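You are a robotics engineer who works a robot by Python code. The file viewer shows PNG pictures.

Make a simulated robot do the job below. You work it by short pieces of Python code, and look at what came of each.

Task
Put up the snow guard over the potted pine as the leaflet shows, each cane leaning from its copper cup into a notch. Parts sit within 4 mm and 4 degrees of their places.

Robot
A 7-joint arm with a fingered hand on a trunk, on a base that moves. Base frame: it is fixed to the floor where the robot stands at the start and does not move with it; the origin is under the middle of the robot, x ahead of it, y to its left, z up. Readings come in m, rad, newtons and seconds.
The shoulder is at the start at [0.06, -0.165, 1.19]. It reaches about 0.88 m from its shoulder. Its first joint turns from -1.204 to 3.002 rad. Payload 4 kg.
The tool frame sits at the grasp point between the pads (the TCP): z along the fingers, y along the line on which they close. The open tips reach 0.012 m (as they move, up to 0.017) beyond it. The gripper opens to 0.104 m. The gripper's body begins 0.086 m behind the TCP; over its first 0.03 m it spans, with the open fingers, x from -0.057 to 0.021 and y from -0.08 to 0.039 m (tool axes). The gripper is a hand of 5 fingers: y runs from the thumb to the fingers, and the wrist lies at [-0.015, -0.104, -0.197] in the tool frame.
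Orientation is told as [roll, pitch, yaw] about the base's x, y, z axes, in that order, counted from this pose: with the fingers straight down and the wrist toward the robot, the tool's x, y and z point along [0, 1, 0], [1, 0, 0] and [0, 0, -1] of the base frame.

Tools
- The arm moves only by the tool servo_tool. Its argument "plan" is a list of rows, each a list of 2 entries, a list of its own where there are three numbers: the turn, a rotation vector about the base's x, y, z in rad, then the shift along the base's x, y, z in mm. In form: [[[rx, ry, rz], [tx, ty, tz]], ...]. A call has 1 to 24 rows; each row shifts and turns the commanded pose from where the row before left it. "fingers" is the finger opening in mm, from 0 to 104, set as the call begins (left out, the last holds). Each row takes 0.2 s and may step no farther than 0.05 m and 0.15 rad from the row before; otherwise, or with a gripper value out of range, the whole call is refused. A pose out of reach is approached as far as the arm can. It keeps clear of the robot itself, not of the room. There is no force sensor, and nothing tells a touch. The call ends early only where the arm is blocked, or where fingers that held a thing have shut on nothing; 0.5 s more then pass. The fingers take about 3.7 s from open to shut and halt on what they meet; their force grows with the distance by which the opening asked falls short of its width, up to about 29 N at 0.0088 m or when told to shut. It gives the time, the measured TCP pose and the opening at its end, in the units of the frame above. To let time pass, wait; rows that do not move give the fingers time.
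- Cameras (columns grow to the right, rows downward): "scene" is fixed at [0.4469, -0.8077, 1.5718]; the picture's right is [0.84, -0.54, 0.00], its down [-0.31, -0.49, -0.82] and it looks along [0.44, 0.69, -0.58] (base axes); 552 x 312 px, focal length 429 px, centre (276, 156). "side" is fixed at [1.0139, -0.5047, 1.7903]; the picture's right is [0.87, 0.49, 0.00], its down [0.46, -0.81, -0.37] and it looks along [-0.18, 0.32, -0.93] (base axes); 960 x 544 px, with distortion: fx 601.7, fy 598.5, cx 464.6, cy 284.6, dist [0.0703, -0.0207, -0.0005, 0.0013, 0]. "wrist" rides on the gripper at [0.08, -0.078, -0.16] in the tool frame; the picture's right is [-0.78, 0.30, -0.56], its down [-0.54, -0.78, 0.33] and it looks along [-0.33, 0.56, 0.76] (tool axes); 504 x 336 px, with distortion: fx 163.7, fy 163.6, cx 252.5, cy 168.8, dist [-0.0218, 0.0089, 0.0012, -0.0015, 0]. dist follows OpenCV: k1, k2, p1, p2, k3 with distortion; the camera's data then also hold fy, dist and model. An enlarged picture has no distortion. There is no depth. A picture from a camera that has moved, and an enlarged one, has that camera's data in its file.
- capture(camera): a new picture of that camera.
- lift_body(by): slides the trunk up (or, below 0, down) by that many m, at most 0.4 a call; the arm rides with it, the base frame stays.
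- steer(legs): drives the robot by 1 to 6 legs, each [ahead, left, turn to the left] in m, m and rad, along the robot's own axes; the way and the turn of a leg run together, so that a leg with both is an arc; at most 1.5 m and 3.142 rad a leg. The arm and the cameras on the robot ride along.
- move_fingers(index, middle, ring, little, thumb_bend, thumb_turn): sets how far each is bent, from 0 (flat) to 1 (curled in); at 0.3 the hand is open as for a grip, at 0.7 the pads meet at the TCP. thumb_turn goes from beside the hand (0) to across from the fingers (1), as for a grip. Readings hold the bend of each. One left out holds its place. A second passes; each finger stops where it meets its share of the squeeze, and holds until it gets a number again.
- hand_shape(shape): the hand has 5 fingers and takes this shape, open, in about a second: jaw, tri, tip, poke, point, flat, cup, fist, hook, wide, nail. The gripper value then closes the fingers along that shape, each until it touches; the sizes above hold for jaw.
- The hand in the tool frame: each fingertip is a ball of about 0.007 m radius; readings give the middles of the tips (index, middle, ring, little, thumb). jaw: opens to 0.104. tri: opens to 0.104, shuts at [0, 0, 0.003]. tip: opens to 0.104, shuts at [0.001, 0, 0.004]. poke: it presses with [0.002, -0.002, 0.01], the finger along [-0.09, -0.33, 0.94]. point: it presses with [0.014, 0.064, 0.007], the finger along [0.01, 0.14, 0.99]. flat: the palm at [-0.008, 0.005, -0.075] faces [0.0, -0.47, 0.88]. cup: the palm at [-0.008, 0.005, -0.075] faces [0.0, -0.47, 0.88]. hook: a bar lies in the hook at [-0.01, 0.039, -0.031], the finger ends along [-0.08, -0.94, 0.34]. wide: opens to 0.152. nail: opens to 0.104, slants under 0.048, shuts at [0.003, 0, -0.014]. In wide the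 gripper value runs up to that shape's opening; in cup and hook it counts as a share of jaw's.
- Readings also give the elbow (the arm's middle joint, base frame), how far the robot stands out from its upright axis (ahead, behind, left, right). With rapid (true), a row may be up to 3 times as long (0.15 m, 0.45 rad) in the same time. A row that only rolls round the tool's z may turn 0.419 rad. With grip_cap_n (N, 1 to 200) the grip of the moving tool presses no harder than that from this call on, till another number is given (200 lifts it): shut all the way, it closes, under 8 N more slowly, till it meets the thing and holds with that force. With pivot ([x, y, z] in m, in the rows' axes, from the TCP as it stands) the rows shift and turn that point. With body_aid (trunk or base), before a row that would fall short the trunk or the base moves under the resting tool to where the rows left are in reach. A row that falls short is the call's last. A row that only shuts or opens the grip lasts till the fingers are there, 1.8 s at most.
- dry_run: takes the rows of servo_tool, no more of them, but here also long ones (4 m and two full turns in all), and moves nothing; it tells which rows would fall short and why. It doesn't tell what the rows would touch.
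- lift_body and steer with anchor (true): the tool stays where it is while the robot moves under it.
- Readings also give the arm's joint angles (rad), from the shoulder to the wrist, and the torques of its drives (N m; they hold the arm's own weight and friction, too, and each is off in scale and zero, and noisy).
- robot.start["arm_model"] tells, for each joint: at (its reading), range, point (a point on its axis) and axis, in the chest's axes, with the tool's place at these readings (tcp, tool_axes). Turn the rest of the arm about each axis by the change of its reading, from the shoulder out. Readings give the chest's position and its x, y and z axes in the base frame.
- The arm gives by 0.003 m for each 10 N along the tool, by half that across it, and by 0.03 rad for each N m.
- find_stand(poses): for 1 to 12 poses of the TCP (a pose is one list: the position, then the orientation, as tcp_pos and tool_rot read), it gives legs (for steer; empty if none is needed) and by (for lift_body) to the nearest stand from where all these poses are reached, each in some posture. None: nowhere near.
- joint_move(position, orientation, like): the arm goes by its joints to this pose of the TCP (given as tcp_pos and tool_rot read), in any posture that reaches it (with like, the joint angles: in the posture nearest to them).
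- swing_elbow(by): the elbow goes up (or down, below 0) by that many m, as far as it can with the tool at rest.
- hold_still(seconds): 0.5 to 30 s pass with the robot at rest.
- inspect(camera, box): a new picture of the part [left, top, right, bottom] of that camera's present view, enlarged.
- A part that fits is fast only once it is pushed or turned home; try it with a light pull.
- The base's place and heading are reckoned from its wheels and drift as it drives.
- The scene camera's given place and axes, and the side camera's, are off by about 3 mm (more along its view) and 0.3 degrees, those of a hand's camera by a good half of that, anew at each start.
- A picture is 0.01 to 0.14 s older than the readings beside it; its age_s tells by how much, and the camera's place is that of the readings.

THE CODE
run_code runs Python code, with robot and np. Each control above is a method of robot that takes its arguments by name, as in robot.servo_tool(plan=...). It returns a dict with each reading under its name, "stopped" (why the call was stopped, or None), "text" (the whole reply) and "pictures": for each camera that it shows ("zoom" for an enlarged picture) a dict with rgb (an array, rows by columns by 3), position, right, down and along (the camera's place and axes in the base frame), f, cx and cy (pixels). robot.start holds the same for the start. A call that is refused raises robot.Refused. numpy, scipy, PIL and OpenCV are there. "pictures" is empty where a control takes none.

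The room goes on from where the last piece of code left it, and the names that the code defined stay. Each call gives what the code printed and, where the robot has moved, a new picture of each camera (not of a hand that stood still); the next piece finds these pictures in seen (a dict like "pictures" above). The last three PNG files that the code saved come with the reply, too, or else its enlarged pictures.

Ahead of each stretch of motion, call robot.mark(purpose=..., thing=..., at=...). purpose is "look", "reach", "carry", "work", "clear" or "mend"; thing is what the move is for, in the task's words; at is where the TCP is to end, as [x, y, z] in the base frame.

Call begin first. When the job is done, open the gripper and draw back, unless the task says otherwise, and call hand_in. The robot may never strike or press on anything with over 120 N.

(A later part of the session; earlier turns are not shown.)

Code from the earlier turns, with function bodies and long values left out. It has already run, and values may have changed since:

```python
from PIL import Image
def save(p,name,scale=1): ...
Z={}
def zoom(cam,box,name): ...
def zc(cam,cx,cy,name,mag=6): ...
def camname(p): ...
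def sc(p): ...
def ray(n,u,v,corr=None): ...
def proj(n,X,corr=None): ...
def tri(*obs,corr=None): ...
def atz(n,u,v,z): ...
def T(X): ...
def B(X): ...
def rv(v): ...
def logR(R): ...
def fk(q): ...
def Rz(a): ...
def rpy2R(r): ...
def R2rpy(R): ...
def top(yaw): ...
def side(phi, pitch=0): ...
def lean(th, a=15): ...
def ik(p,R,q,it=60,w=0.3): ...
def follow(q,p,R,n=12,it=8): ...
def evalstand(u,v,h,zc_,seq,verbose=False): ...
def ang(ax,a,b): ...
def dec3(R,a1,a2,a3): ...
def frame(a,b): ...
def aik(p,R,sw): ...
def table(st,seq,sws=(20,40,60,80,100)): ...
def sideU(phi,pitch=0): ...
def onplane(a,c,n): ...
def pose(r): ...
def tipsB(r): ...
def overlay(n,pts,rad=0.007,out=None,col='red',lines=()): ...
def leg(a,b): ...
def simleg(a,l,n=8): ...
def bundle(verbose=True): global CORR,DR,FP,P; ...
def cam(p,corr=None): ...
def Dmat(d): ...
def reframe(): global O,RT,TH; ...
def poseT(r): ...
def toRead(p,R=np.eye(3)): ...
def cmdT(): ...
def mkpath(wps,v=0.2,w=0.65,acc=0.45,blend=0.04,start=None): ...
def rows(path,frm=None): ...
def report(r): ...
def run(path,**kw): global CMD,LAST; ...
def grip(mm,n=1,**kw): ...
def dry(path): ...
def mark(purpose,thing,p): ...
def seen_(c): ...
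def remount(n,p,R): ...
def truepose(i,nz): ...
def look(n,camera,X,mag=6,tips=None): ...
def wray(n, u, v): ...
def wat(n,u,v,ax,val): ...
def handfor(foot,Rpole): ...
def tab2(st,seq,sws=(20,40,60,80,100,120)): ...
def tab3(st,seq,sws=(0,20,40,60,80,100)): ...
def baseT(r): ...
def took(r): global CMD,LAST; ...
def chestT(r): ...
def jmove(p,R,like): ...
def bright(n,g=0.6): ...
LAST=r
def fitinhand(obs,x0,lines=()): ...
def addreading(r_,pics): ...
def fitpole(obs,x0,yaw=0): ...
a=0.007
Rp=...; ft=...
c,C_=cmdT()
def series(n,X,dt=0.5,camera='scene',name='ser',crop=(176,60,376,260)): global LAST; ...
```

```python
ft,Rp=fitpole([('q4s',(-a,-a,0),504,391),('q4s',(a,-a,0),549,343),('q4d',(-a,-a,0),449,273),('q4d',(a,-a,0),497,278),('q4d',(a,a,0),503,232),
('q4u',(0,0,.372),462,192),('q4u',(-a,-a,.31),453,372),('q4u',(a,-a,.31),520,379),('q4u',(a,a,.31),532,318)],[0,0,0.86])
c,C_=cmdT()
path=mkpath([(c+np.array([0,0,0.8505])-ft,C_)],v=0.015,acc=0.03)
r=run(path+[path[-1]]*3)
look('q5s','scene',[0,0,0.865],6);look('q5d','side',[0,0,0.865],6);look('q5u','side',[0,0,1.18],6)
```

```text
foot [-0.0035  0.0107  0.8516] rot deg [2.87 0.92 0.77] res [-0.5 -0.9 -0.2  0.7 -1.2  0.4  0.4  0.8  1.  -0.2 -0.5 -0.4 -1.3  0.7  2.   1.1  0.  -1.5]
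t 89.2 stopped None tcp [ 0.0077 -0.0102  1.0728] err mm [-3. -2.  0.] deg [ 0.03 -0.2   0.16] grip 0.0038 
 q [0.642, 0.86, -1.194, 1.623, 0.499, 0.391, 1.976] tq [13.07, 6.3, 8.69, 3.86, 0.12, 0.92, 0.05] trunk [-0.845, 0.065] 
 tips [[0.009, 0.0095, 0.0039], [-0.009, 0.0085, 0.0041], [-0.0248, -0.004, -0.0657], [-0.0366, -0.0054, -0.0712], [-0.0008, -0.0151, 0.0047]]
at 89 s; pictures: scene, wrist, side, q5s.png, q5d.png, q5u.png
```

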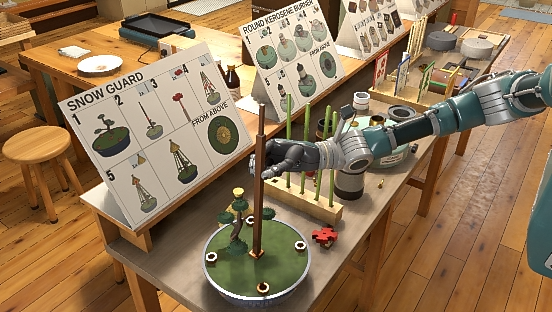

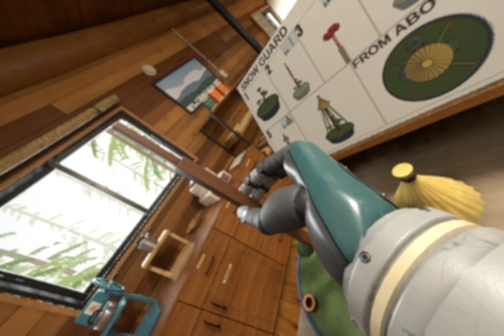

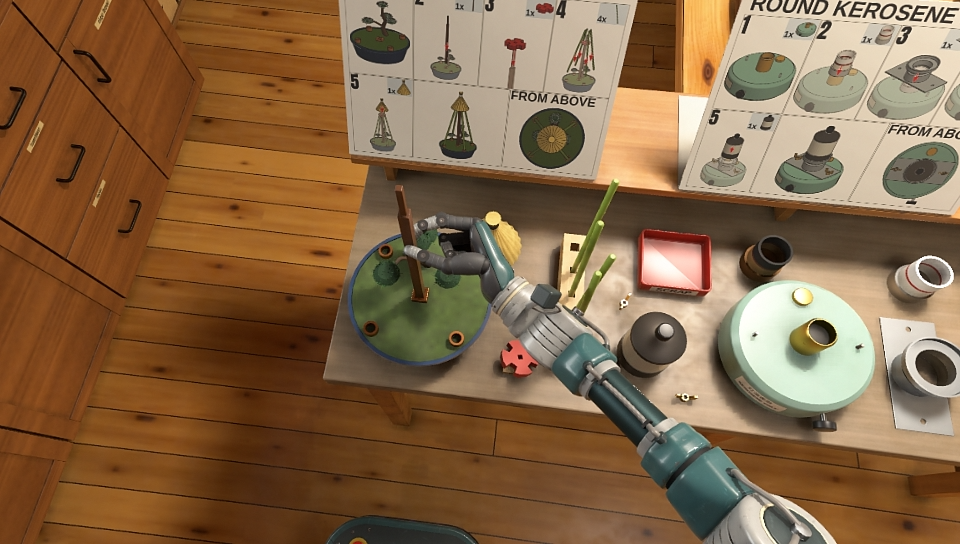

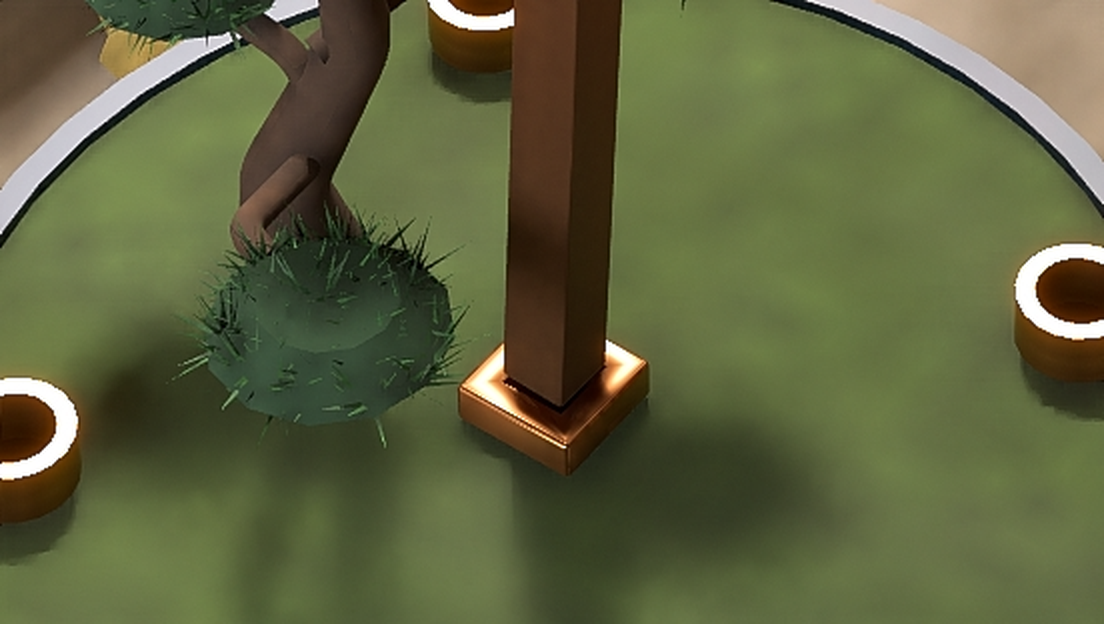

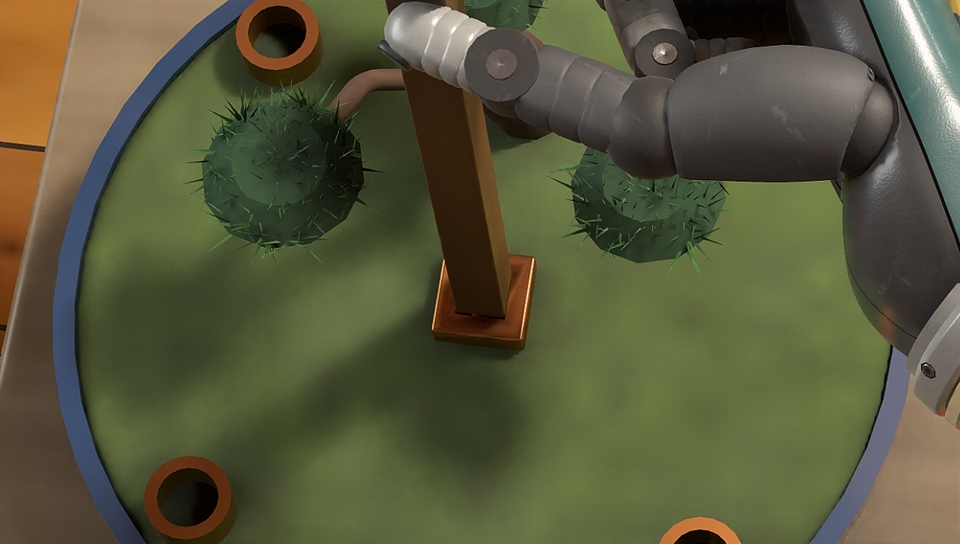

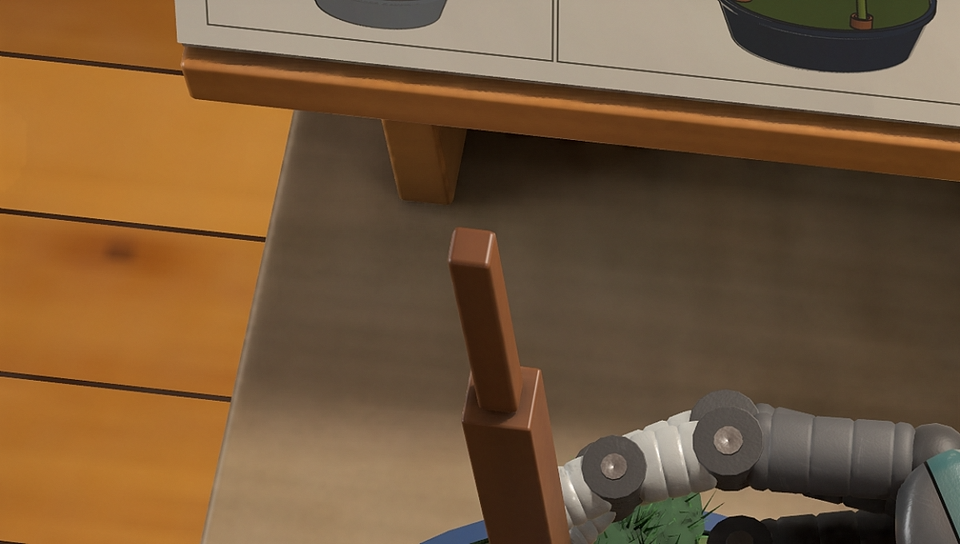

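```python
ft,Rp=fitpole([('q5s',(-a,a,0),504,376),('q5s',(-a,-a,0),561,405),('q5s',(a,-a,0),605,359),('q5d',(-a,-a,0),455,312),('q5d',(a,-a,0),504,317),
('q5u',(0,0,.372),472.5,247),('q5u',(-a,-a,.31),462,424),('q5u',(a,-a,.31),530,430),('q5u',(a,a,.31),541,369)],[0,0,0.86])
assert np.abs(ft[:2]).max()<0.0012
c,C_=cmdT();fh=C_.T@(ft-c);Rh=C_.T@Rp
path=mkpath([handfor([0,0,0.8445],Rp),handfor([0,0,0.840],Rz(0.5)),handfor([0,0,0.828],Rz(0.5))],v=0.02,w=0.1,acc=0.04,blend=0.002)
r=run(path)
look('q6s','scene',[0,0,0.865],6);look('q6t','scene',[0,0,1.15],5);look('q6u','side',[0,0,1.15],6)
```

```text
foot [-0.0001 -0.0001  0.8508] rot deg [2.84 0.93 1.74] res [-3.1 -3.2  1.6  2.3  1.3  1.1 -0.4  0.3  0.5 -0.1 -1.  -0.3 -0.7  0.9  2.1  1.3 -0.1 -2. ]
t 91.6 stopped None tcp [0.0041 0.0007 1.0534] err mm [-3.2 -2.2  3.2] deg [ 0.07  0.28 -0.33] grip 0.0027 
 q [0.642, 0.822, -1.203, 1.574, 0.511, 0.36, 1.986] tq [10.65, 6.08, 6.23, 2.55, -0.2, 0.16, -0.22] trunk [-0.845, 0.065] 
 tips [[0.009, 0.0095, 0.0039], [-0.0085, 0.0092, 0.0056], [-0.0248, -0.004, -0.0657], [-0.0366, -0.0054, -0.0712], [0.0, -0.0137, 0.004]]
at 92 s; pictures: scene, wrist, side, q6s.png, q6t.png, q6u.png
```

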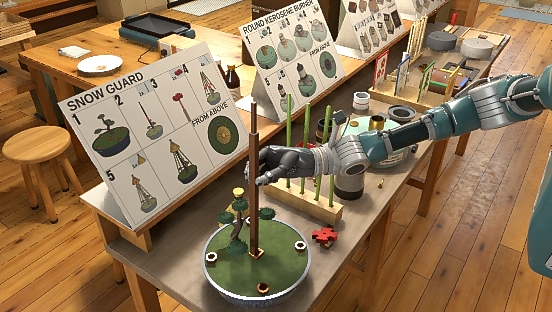

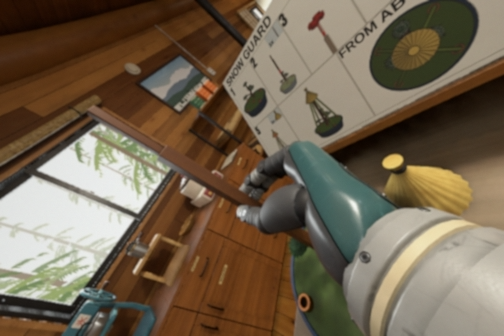

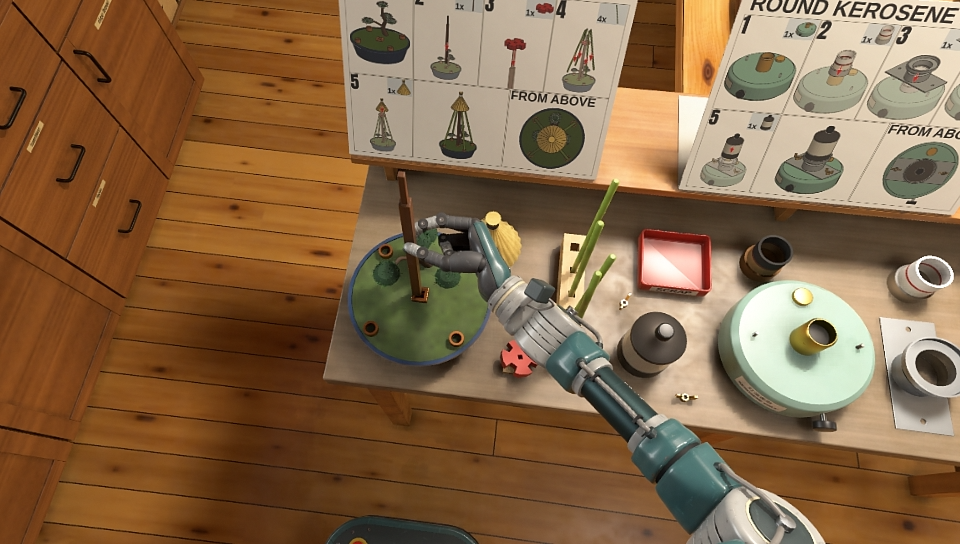

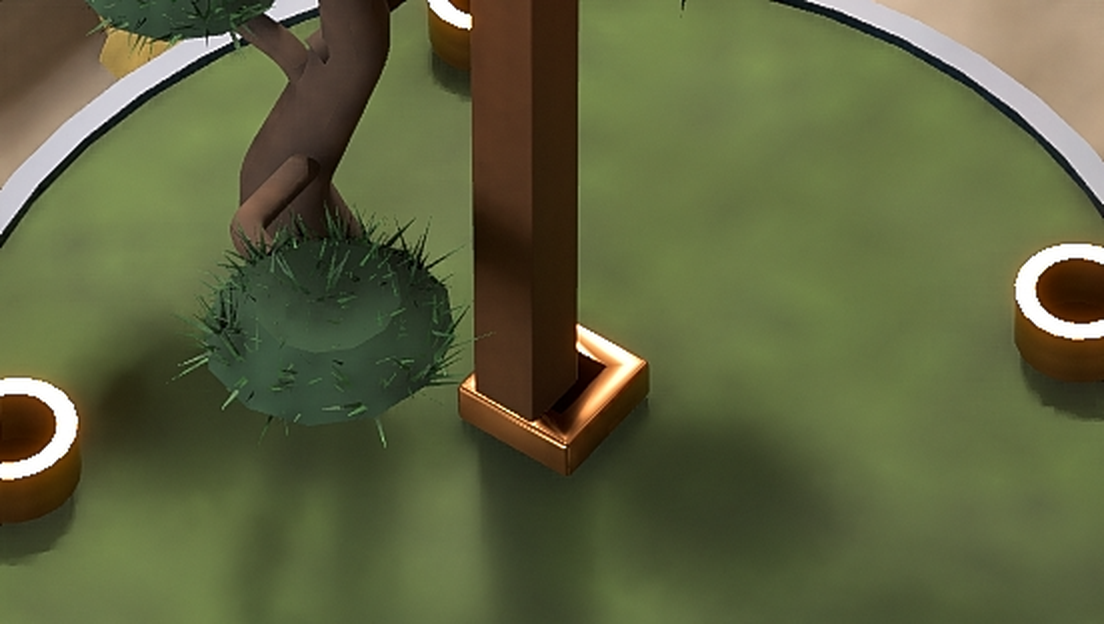

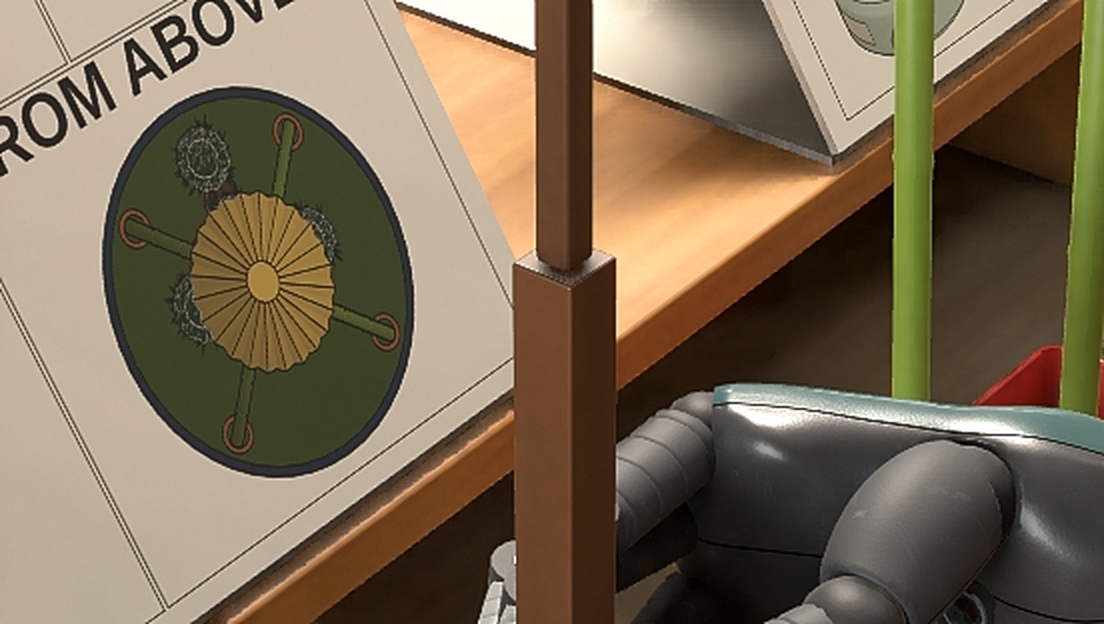

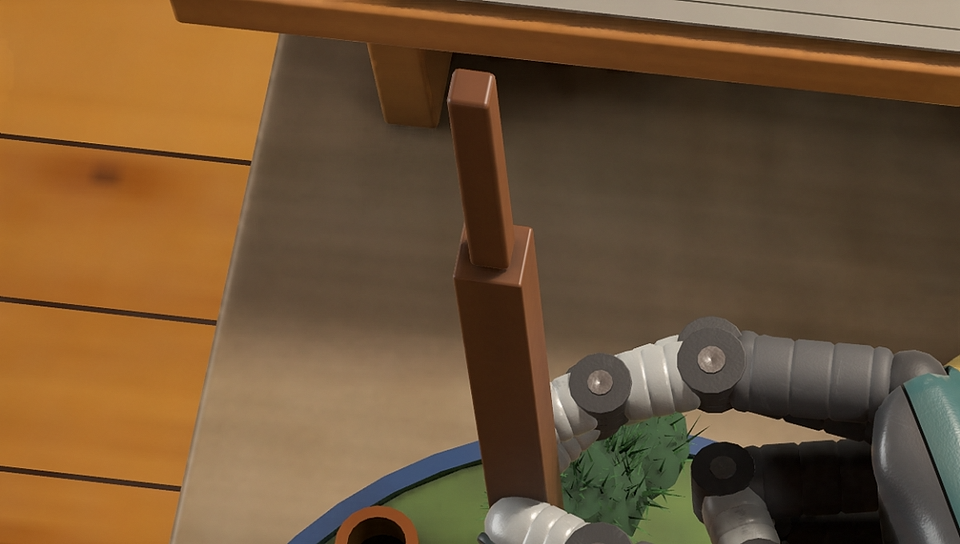

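```python
ft,Rp=fitpole([('q6s',(-a,a,0),475,393),('q6s',(-a,-a,0),533,424),('q6s',(a,-a,0),577,378),
('q6u',(0,0,.372),471,89),('q6u',(-a,-a,.31),453,279),('q6u',(a,-a,.31),521,286),('q6u',(a,a,.31),533,227),('q6t',(-a,-a,.31),572,289),('q6t',(-a,a,.31),513,264),('q6t',(a,-a,.31),617,257)],[0,0,0.86])
c,C_=cmdT();fh=C_.T@(ft-[0,0,0.004]-c);Rh=C_.T@Rp;print(fh)
RL=lean(45,17)@Rz(0.5);print(RL[:,2])
def handcorner(X,Rpole): return handfor(np.array(X)-Rpole@[-a,-a,0],Rpole)
mark('mend','pole',handfor([0,0,0.813],np.eye(3))[0])
path=mkpath([(c+[0,0,0.011],C_,0.03),handcorner([-0.0035,-0.0035,0.855],RL)],v=0.06,w=0.3,acc=0.08,blend=0.004)
r=run(path+[path[-1]]*4)
look('q7s','scene',[0,0,0.865],6);look('q7d','side',[0,0,0.865],6);look('q7u','side',RL[:,2]*0.33+[0,0,0.857],6)
```

```text
foot [-0.0058  0.002   0.8496] rot deg [0.43 1.75 0.88] res [-2.4 -1.4  0.6  0.8  1.7  0.6 -0.1 -1.  -0.5  1.4  1.6  2.2 -0.5 -0.6  0.2 -0.6 -2.8  0.4  1.1 -0.6]
[-0.2045  0.0003  0.0149]
[-0.2067 -0.2067  0.9563]
t 94.7 stopped None tcp [-0.0359 -0.039   1.0566] err mm [-3.3 -2.   0.8] deg [-0.2 -0.1 -0.1] grip 0.0032 
 q [0.463, 0.794, -1.004, 1.798, 0.405, 0.082, 1.669] tq [11.85, 5.68, 7.95, 5.02, 0.01, 0.94, 0.08] trunk [-0.845, 0.065] 
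 tips [[0.0075, 0.0099, 0.0039], [-0.0089, 0.009, 0.0044], [-0.0248, -0.004, -0.0657], [-0.0366, -0.0054, -0.0712], [-0.0015, -0.0149, 0.0039]]
at 95 s; pictures: scene, wrist, side, q7s.png, q7d.png, q7u.png
```

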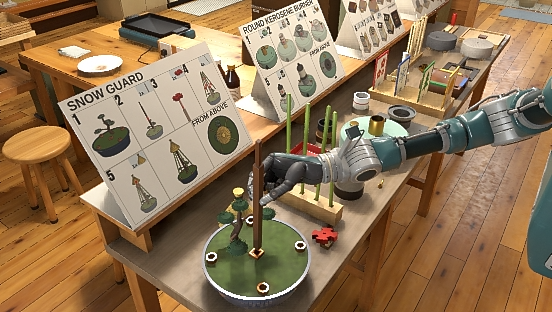

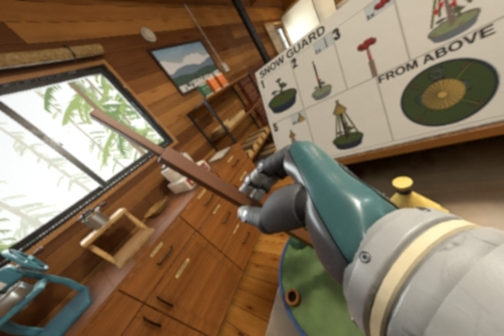

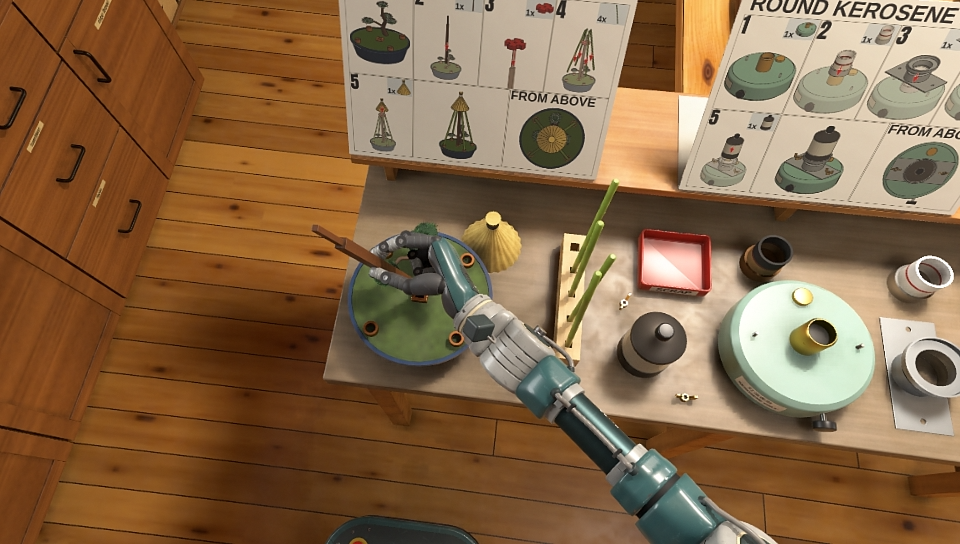

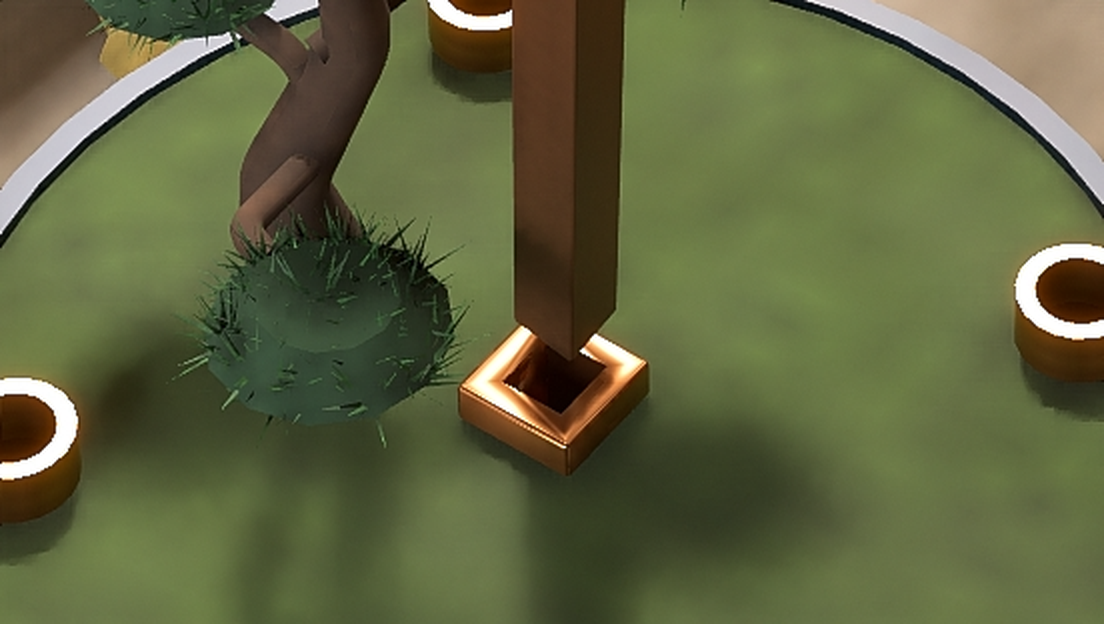

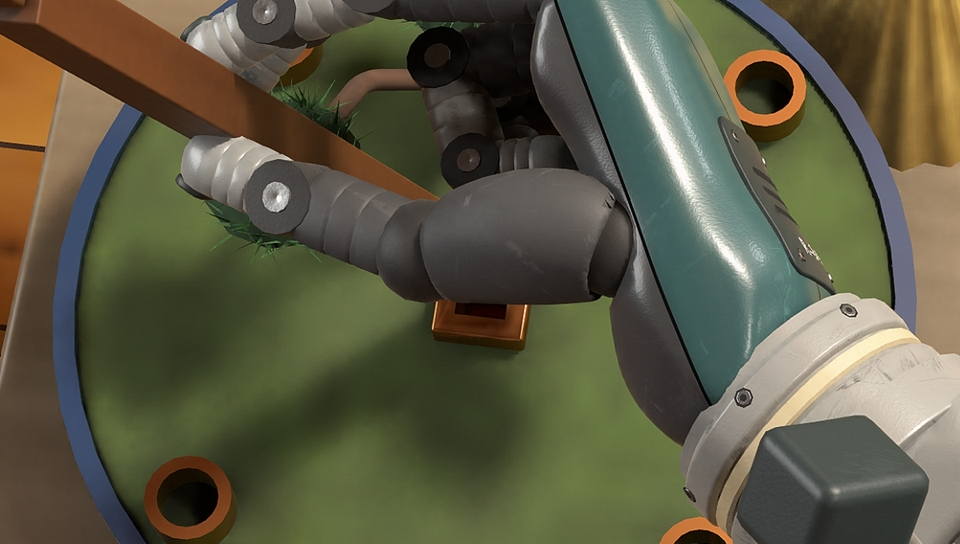

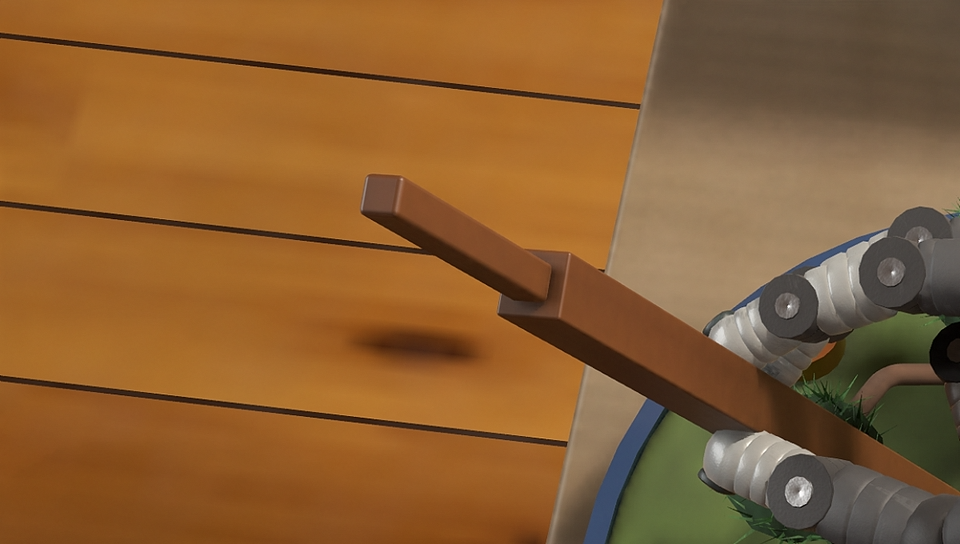

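```python
look('q7t','scene',RL[:,2]*0.34+[0,0,0.857],6)
```

```text
at 95 s; pictures: q7t.png
```

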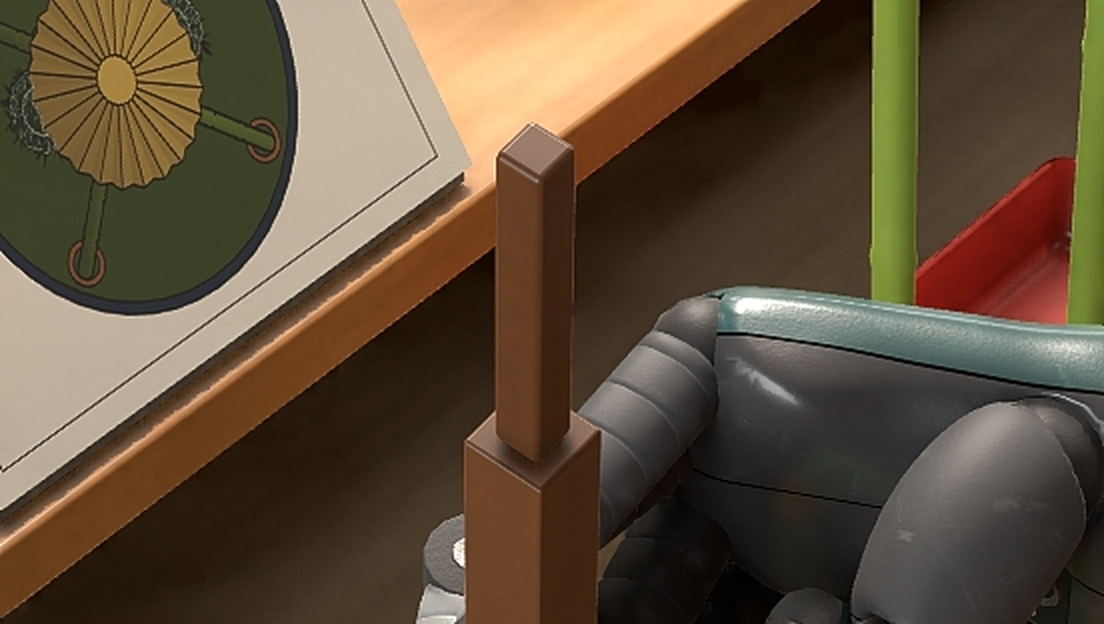

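```python
S_=0.3112
f6,_=fitpole([('q6s',(-a,a,0),475,393),('q6s',(-a,-a,0),533,424),('q6s',(a,-a,0),577,378),
('q6u',(0,0,.372),471,89),('q6u',(-a,-a,S_),453,279),('q6u',(a,-a,S_),521,286),('q6u',(a,a,S_),533,227),('q6t',(-a,-a,S_),572,289),('q6t',(-a,a,S_),513,264),('q6t',(a,-a,S_),617,257)],[0,0,0.86])
ft,Rp=fitpole([('q7s',(-a,a,0),515,319),('q7s',(-a,-a,0),571,360),('q7s',(a,-a,0),616,309),
('q7u',(0,0,.372),382,194),('q7u',(-a,-a,S_),497,315),('q7u',(a,-a,S_),559,318),('q7u',(a,a,S_),570,252),('q7t',(-a,-a,S_),541,491),('q7t',(-a,a,S_),464,441),('q7t',(a,-a,S_),602,431)],[0,0,0.86])
print('corner',ft+Rp@[-a,-a,0],'top check',proj('q7t',B(ft+Rp@[0,0,.372])))
for s in (0.03,0.05,0.07): print(proj('q7d',B(ft+Rp@[a,a,s])))
print([T(atz('q3s',*uv,0.848)) for uv in [(503,381),(562,415),(606,366),(548,333)]])
```

```text
foot [-0.005   0.0026  0.8484] rot deg [0.52 1.6  0.81] res [-2.1 -1.3  0.7  0.9  1.7  0.7 -0.4  2.1 -0.3  0.8  1.7  1.6 -0.2 -1.2 -0.3 -0.9 -3.3 -0.   0.6 -1.1]
foot [0.0073 0.0025 0.8569] rot deg [ 11.79 -13.12  -1.69] res [-2.5 -0.2  0.5  2.1  2.5 -1.8  0.7  2.8 -1.9  1.2  0.9  2.8  1.3 -0.6 -1.3  1.2 -3.9 -0.6  0.9 -3.2]
corner [ 0.0005 -0.0039  0.8539] top check [534.2381 154.5913]
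[501.8906 233.7989]
[478.0892 219.2491]
[453.3179 204.1064]
[array([-0.0064,  0.007 ,  0.848 ]), array([-0.0066, -0.007 ,  0.848 ]), array([ 0.0076, -0.0064,  0.848 ]), array([0.0079, 0.0073, 0.848 ])]
at 95 s; pictures: none, as the robot has not moved
```

```python
c,C_=cmdT();k0=np.array([0.0002,-0.0042,0.8542])
path=mkpath([(c+np.array([-0.004,-0.004,0.849])-k0,C_),(c+np.array([-0.0045,-0.0045,0.8462])-k0,C_),(c+np.array([-0.013,-0.013,0.8455])-k0,C_)],v=0.012,acc=0.03,blend=0.001)
r=run(path+[path[-1]])
look('q8s','scene',[0,0,0.865],6);look('q8t','scene',RL[:,2]*0.34+[0,0,0.85],6);look('q8u','side',RL[:,2]*0.33+[0,0,0.85],6)
```

```text
t 97.5 stopped None tcp [-0.0489 -0.0486  1.047 ] err mm [-3.1 -2.8 -0.1] deg [-0.2 -0.1 -0.1] grip 0.0032 
 q [0.415, 0.756, -0.976, 1.805, 0.389, 0.063, 1.634] tq [10.49, 5.48, 7.8, 5.45, 0.02, 0.91, 0.03] trunk [-0.845, 0.065] 
 tips [[0.0075, 0.0099, 0.0039], [-0.0089, 0.009, 0.0044], [-0.0248, -0.004, -0.0657], [-0.0366, -0.0054, -0.0712], [-0.0015, -0.0149, 0.0039]]
at 98 s; pictures: scene, wrist, side, q8s.png, q8t.png, q8u.png
```

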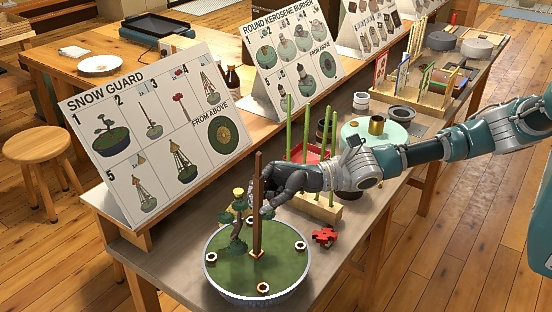

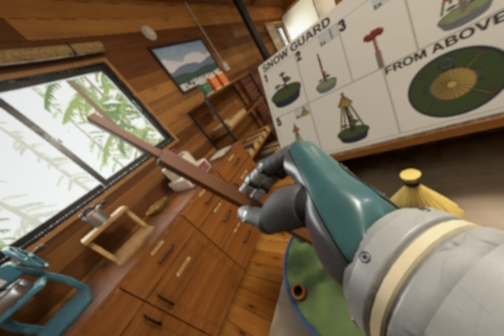

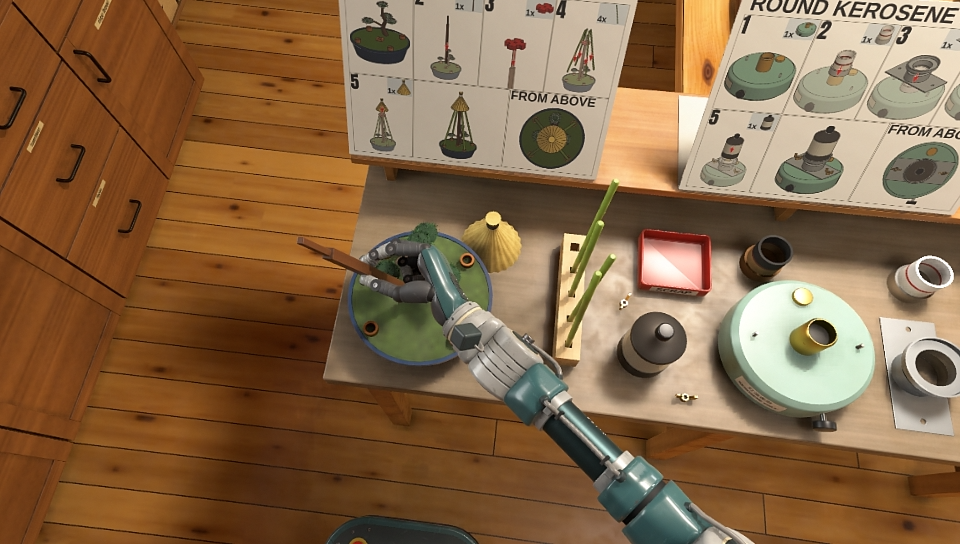

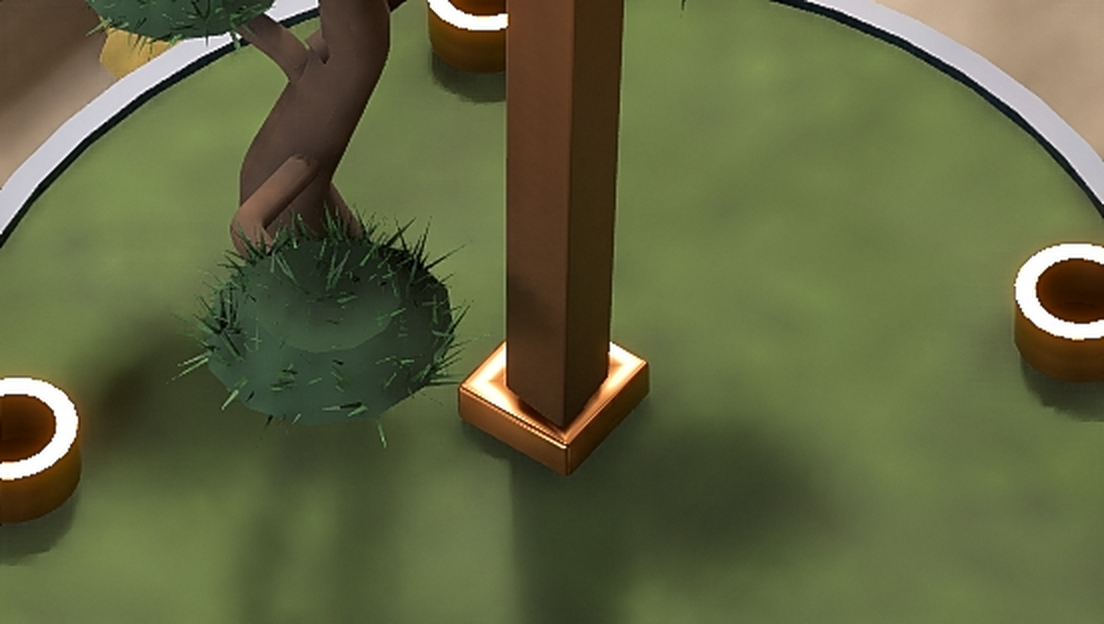

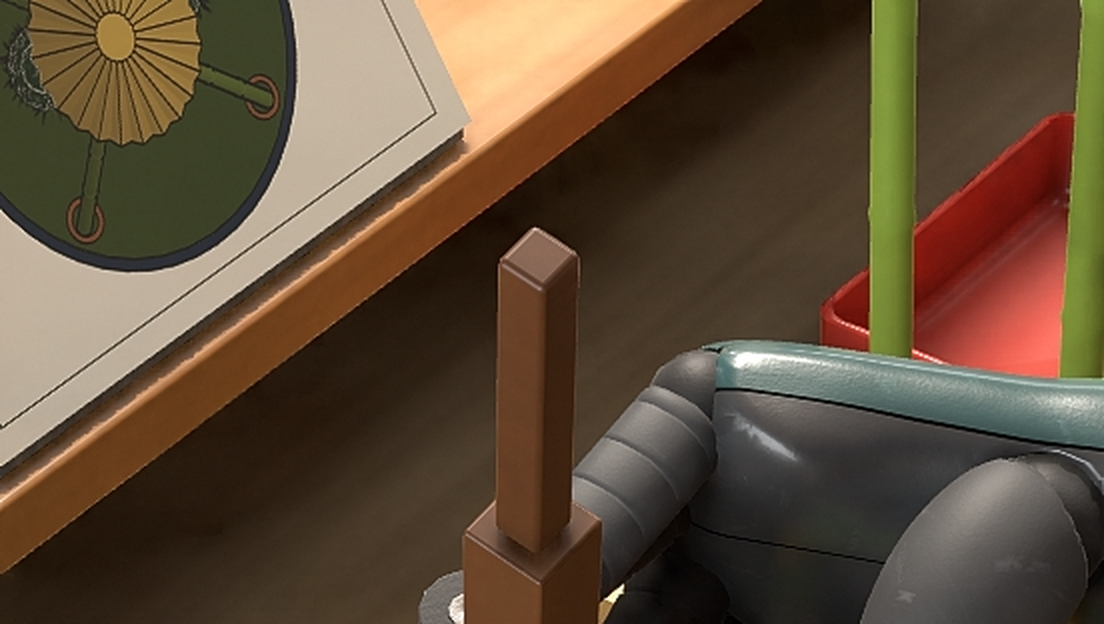

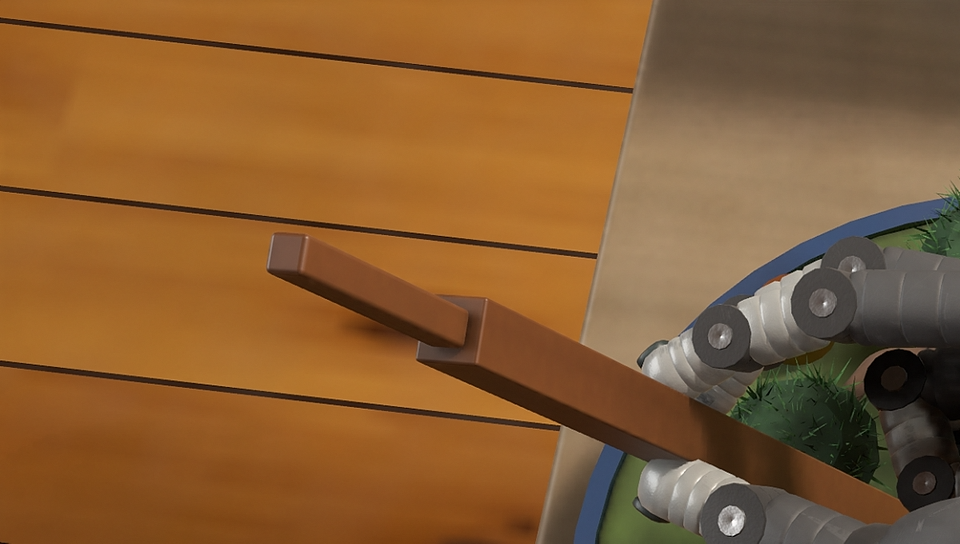

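```python
ft,Rp=fitpole([('q8s',(-a,a,0),507,386),('q8s',(-a,-a,0),564,429),('q8s',(a,-a,0),609,377),
('q8u',(0,0,.372),288,253),('q8u',(-a,-a,S_),415,361),('q8u',(a,-a,S_),477,364),('q8u',(a,a,S_),488,297),('q8t',(-a,-a,S_),540,582),('q8t',(-a,a,S_),462,532),('q8t',(a,-a,S_),603,520)],[0,0,0.86])
print('corner',ft+Rp@[-a,-a,0])
for s in (0.03,0.05,0.07,0.1): print(proj('q8u',B(ft+Rp@[a,a,s])))
im=Image.fromarray(np.asarray(Z['sock']['rgb']).astype(np.uint8)).crop((410,200,550,340)).resize((700,700),Image.BICUBIC)
im2=Image.fromarray(np.asarray(Z['q3s']['rgb']).astype(np.uint8)).crop((220,140,335,255)).resize((700,700),Image.BICUBIC)
Image.fromarray(np.hstack([np.asarray(im),np.asarray(im2)])).save('tmp.png')
```

```text
foot [-0.0021 -0.0027  0.8504] rot deg [ 12.89 -14.14  -1.69] res [-2.1  0.4  0.1  1.9  2.4 -2.3  0.9  1.6 -0.9  0.9  0.5  2.5  0.4  0.  -0.6  2.7 -3.2 -1.9  0.5 -2.8]
corner [-0.0089 -0.0091  0.8471]
[979.9312 537.4414]
[954.0302 524.7734]
[927.0807 511.5925]
[884.5469 490.7894]
at 98 s; pictures: tmp.png
```

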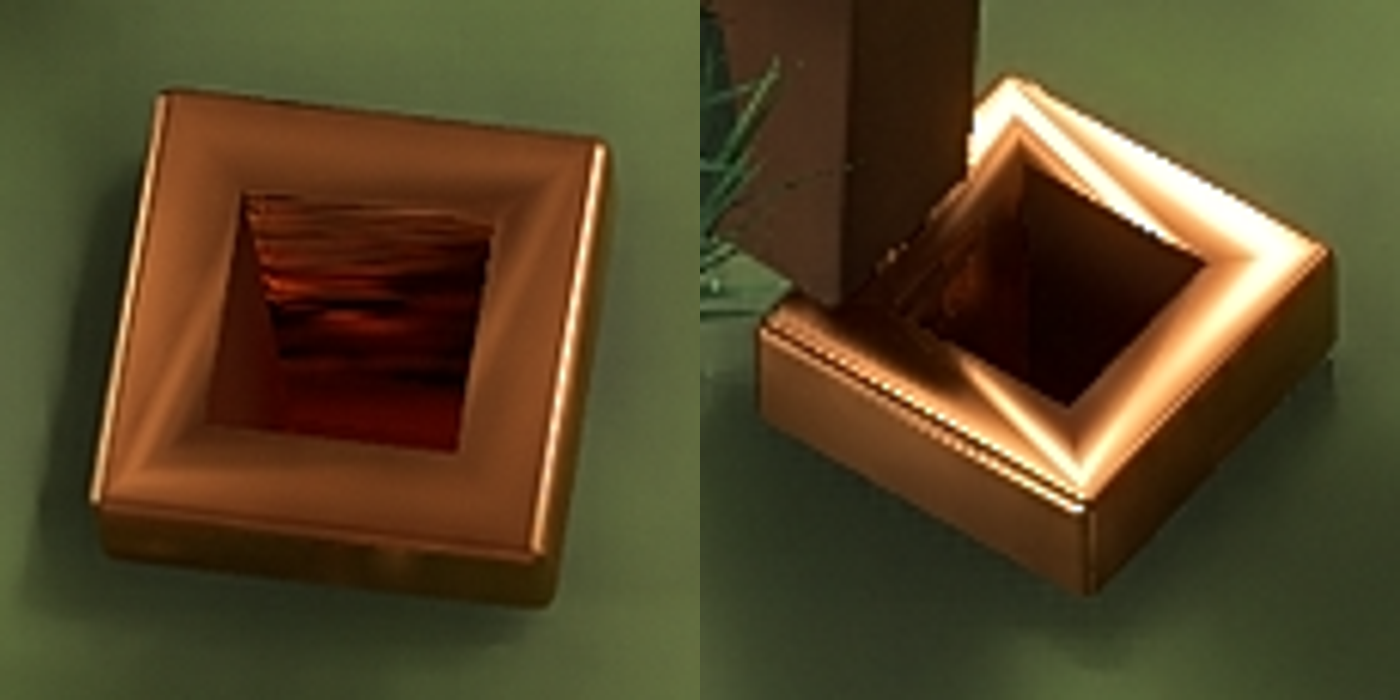

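```python
k0=np.array([0.0005,-0.0039,0.8539]);cref=c.copy();Cref=C_.copy()
def H(k): return (cref+np.array(k)-k0,Cref)
path=mkpath([H([-0.013,-0.013,0.8495]),H([-0.004,-0.004,0.850]),H([-0.0045,-0.0045,0.8455])],v=0.015,acc=0.04,blend=0.002)
r=run(path+[path[-1]])
look('q9s','scene',[0,0,0.865],6);look('q9t','scene',RL[:,2]*0.32+[0,0,0.85],6);look('q9u','side',RL[:,2]*0.28+[0,0,0.85],6)
```

```text
t 100.1 stopped None tcp [-0.0398 -0.04    1.0473] err mm [-2.3 -2.4 -0.1] deg [-0.2 -0.1 -0.1] grip 0.0032 
 q [0.45, 0.773, -1.002, 1.78, 0.403, 0.089, 1.649] tq [10.8, 4.82, 8.27, 5.01, -0.03, 0.91, 0.01] trunk [-0.845, 0.065] 
 tips [[0.0075, 0.0099, 0.0039], [-0.0089, 0.009, 0.0044], [-0.0248, -0.004, -0.0657], [-0.0366, -0.0054, -0.0712], [-0.0015, -0.0149, 0.0039]]
at 100 s; pictures: scene, wrist, side, q9s.png, q9t.png, q9u.png
```

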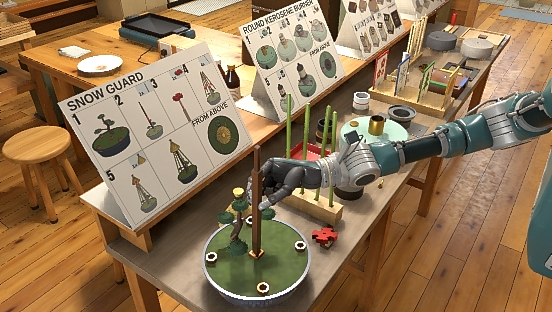

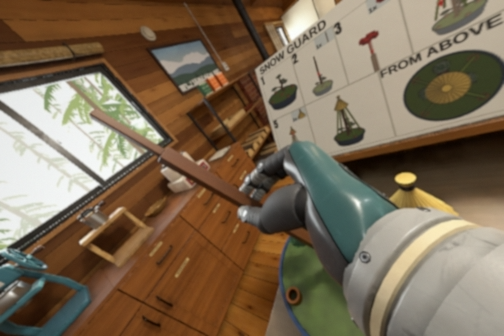

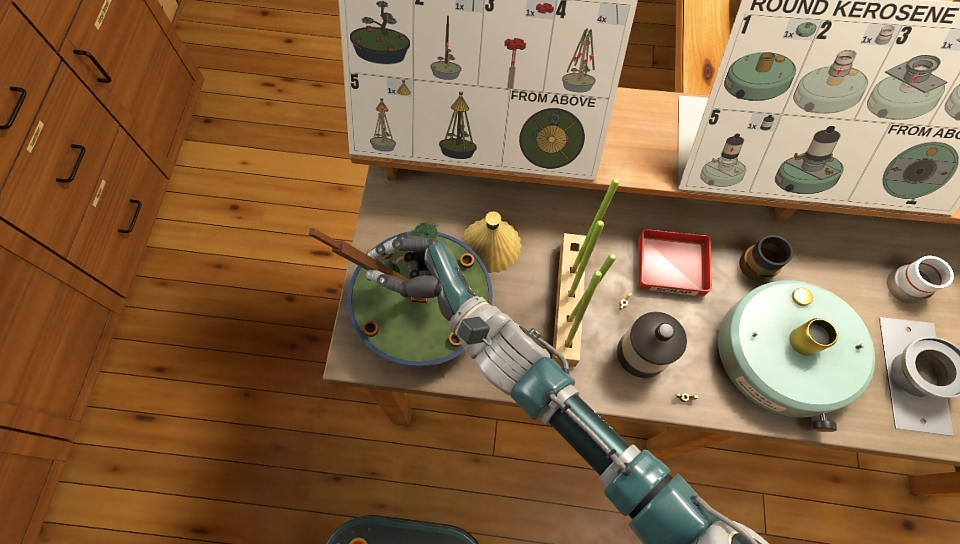

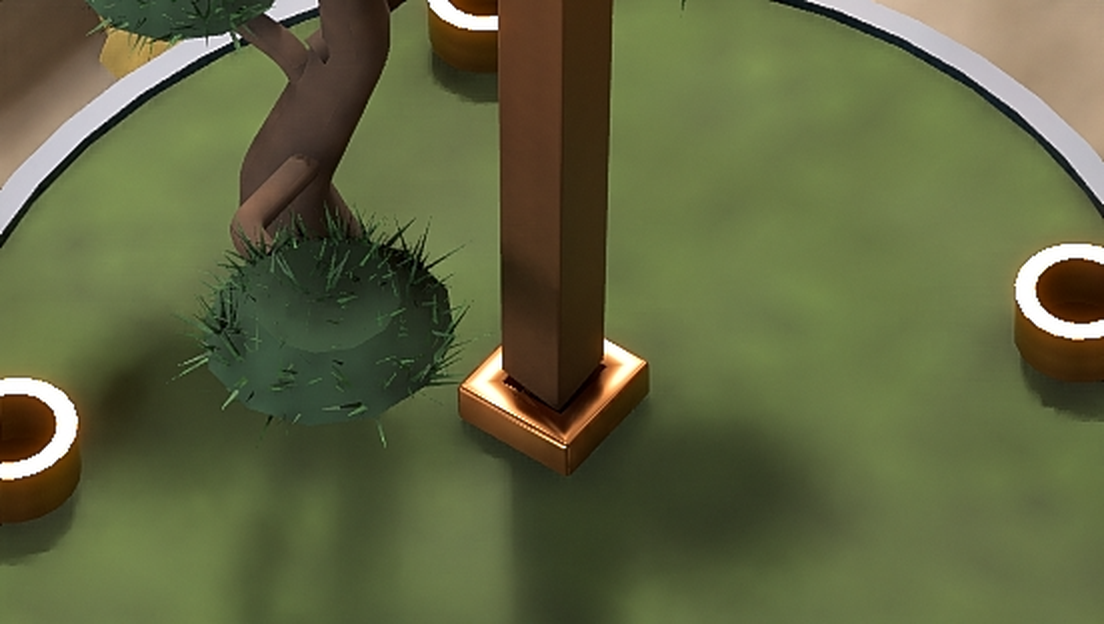

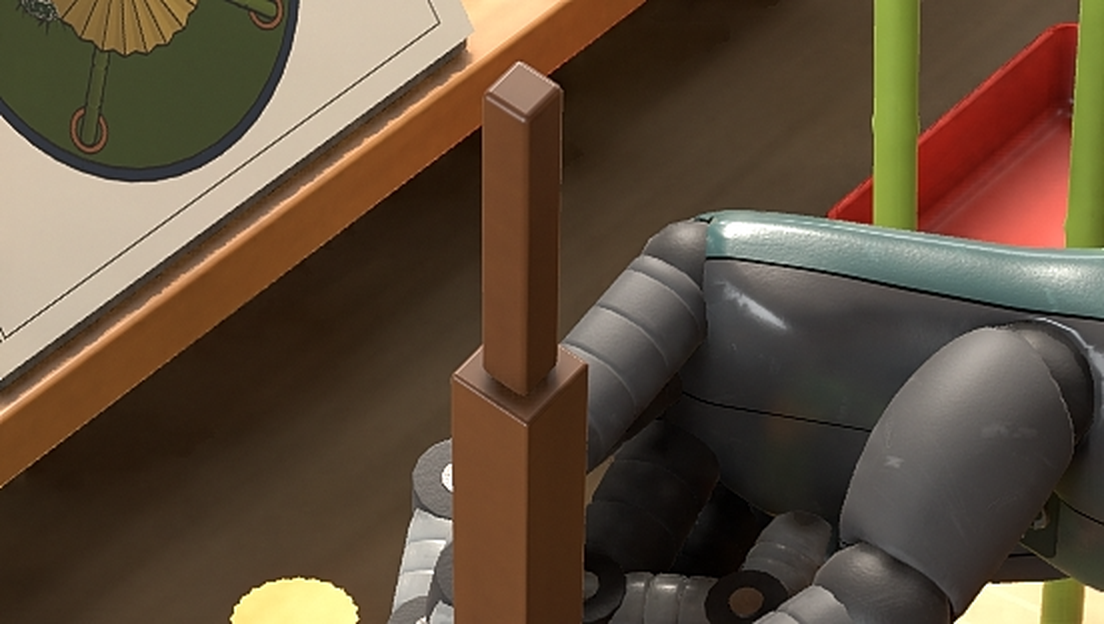

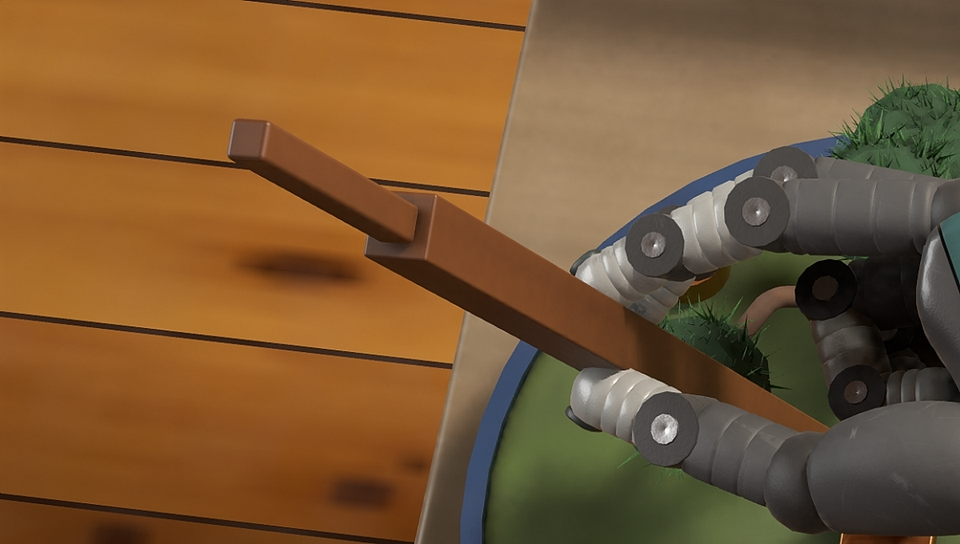

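```python
ft,Rp=fitpole([('q9s',(-a,a,0),502,370),('q9s',(-a,-a,0),558,411),('q9s',(a,-a,0),604,360),
('q9u',(0,0,.372),248.5,139.5),('q9u',(-a,-a,S_),364,255),('q9u',(a,-a,S_),426,258),('q9u',(a,a,S_),438,194),('q9t',(-a,-a,S_),527,424),('q9t',(-a,a,S_),451,375),('q9t',(a,-a,S_),589,363)],[0,0,0.86])
k=ft+Rp@[-a,-a,0];print('corner',k)
assert k[2]<0.8465
path=mkpath([H([-0.0075,-0.0078,0.8445]),H([-0.0105,-0.011,0.841])],v=0.01,acc=0.03,blend=0.002)
r=run(path+[path[-1]])
look('qas','scene',[0,0,0.865],6);look('qat','scene',RL[:,2]*0.32+[0,0,0.85],6);look('qau','side',RL[:,2]*0.28+[0,0,0.85],6)
```

```text
foot [0.0018 0.0015 0.8488] rot deg [ 11.77 -13.02  -1.75] res [-2.1 -0.4  0.7  2.2  1.8 -2.   1.8  0.9 -1.5  1.9  0.5  3.6 -0.  -1.1 -0.5  1.7 -3.8 -1.5  0.9 -2.1]
corner [-0.0051 -0.0049  0.8458]
t 101.8 stopped None tcp [-0.0474 -0.0467  1.0435] err mm [-3.8 -2.6  0.6] deg [-0.15 -0.1  -0.1 ] grip 0.0032 
 q [0.422, 0.756, -0.986, 1.787, 0.394, 0.079, 1.63] tq [10.7, 4.57, 7.56, 5.61, 0.01, 0.98, 0.1] trunk [-0.845, 0.065] 
 tips [[0.0075, 0.0099, 0.0039], [-0.0089, 0.009, 0.0044], [-0.0248, -0.004, -0.0657], [-0.0366, -0.0054, -0.0712], [-0.0015, -0.0149, 0.0039]]
at 102 s; pictures: scene, wrist, side, qas.png, qat.png, qau.png
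```

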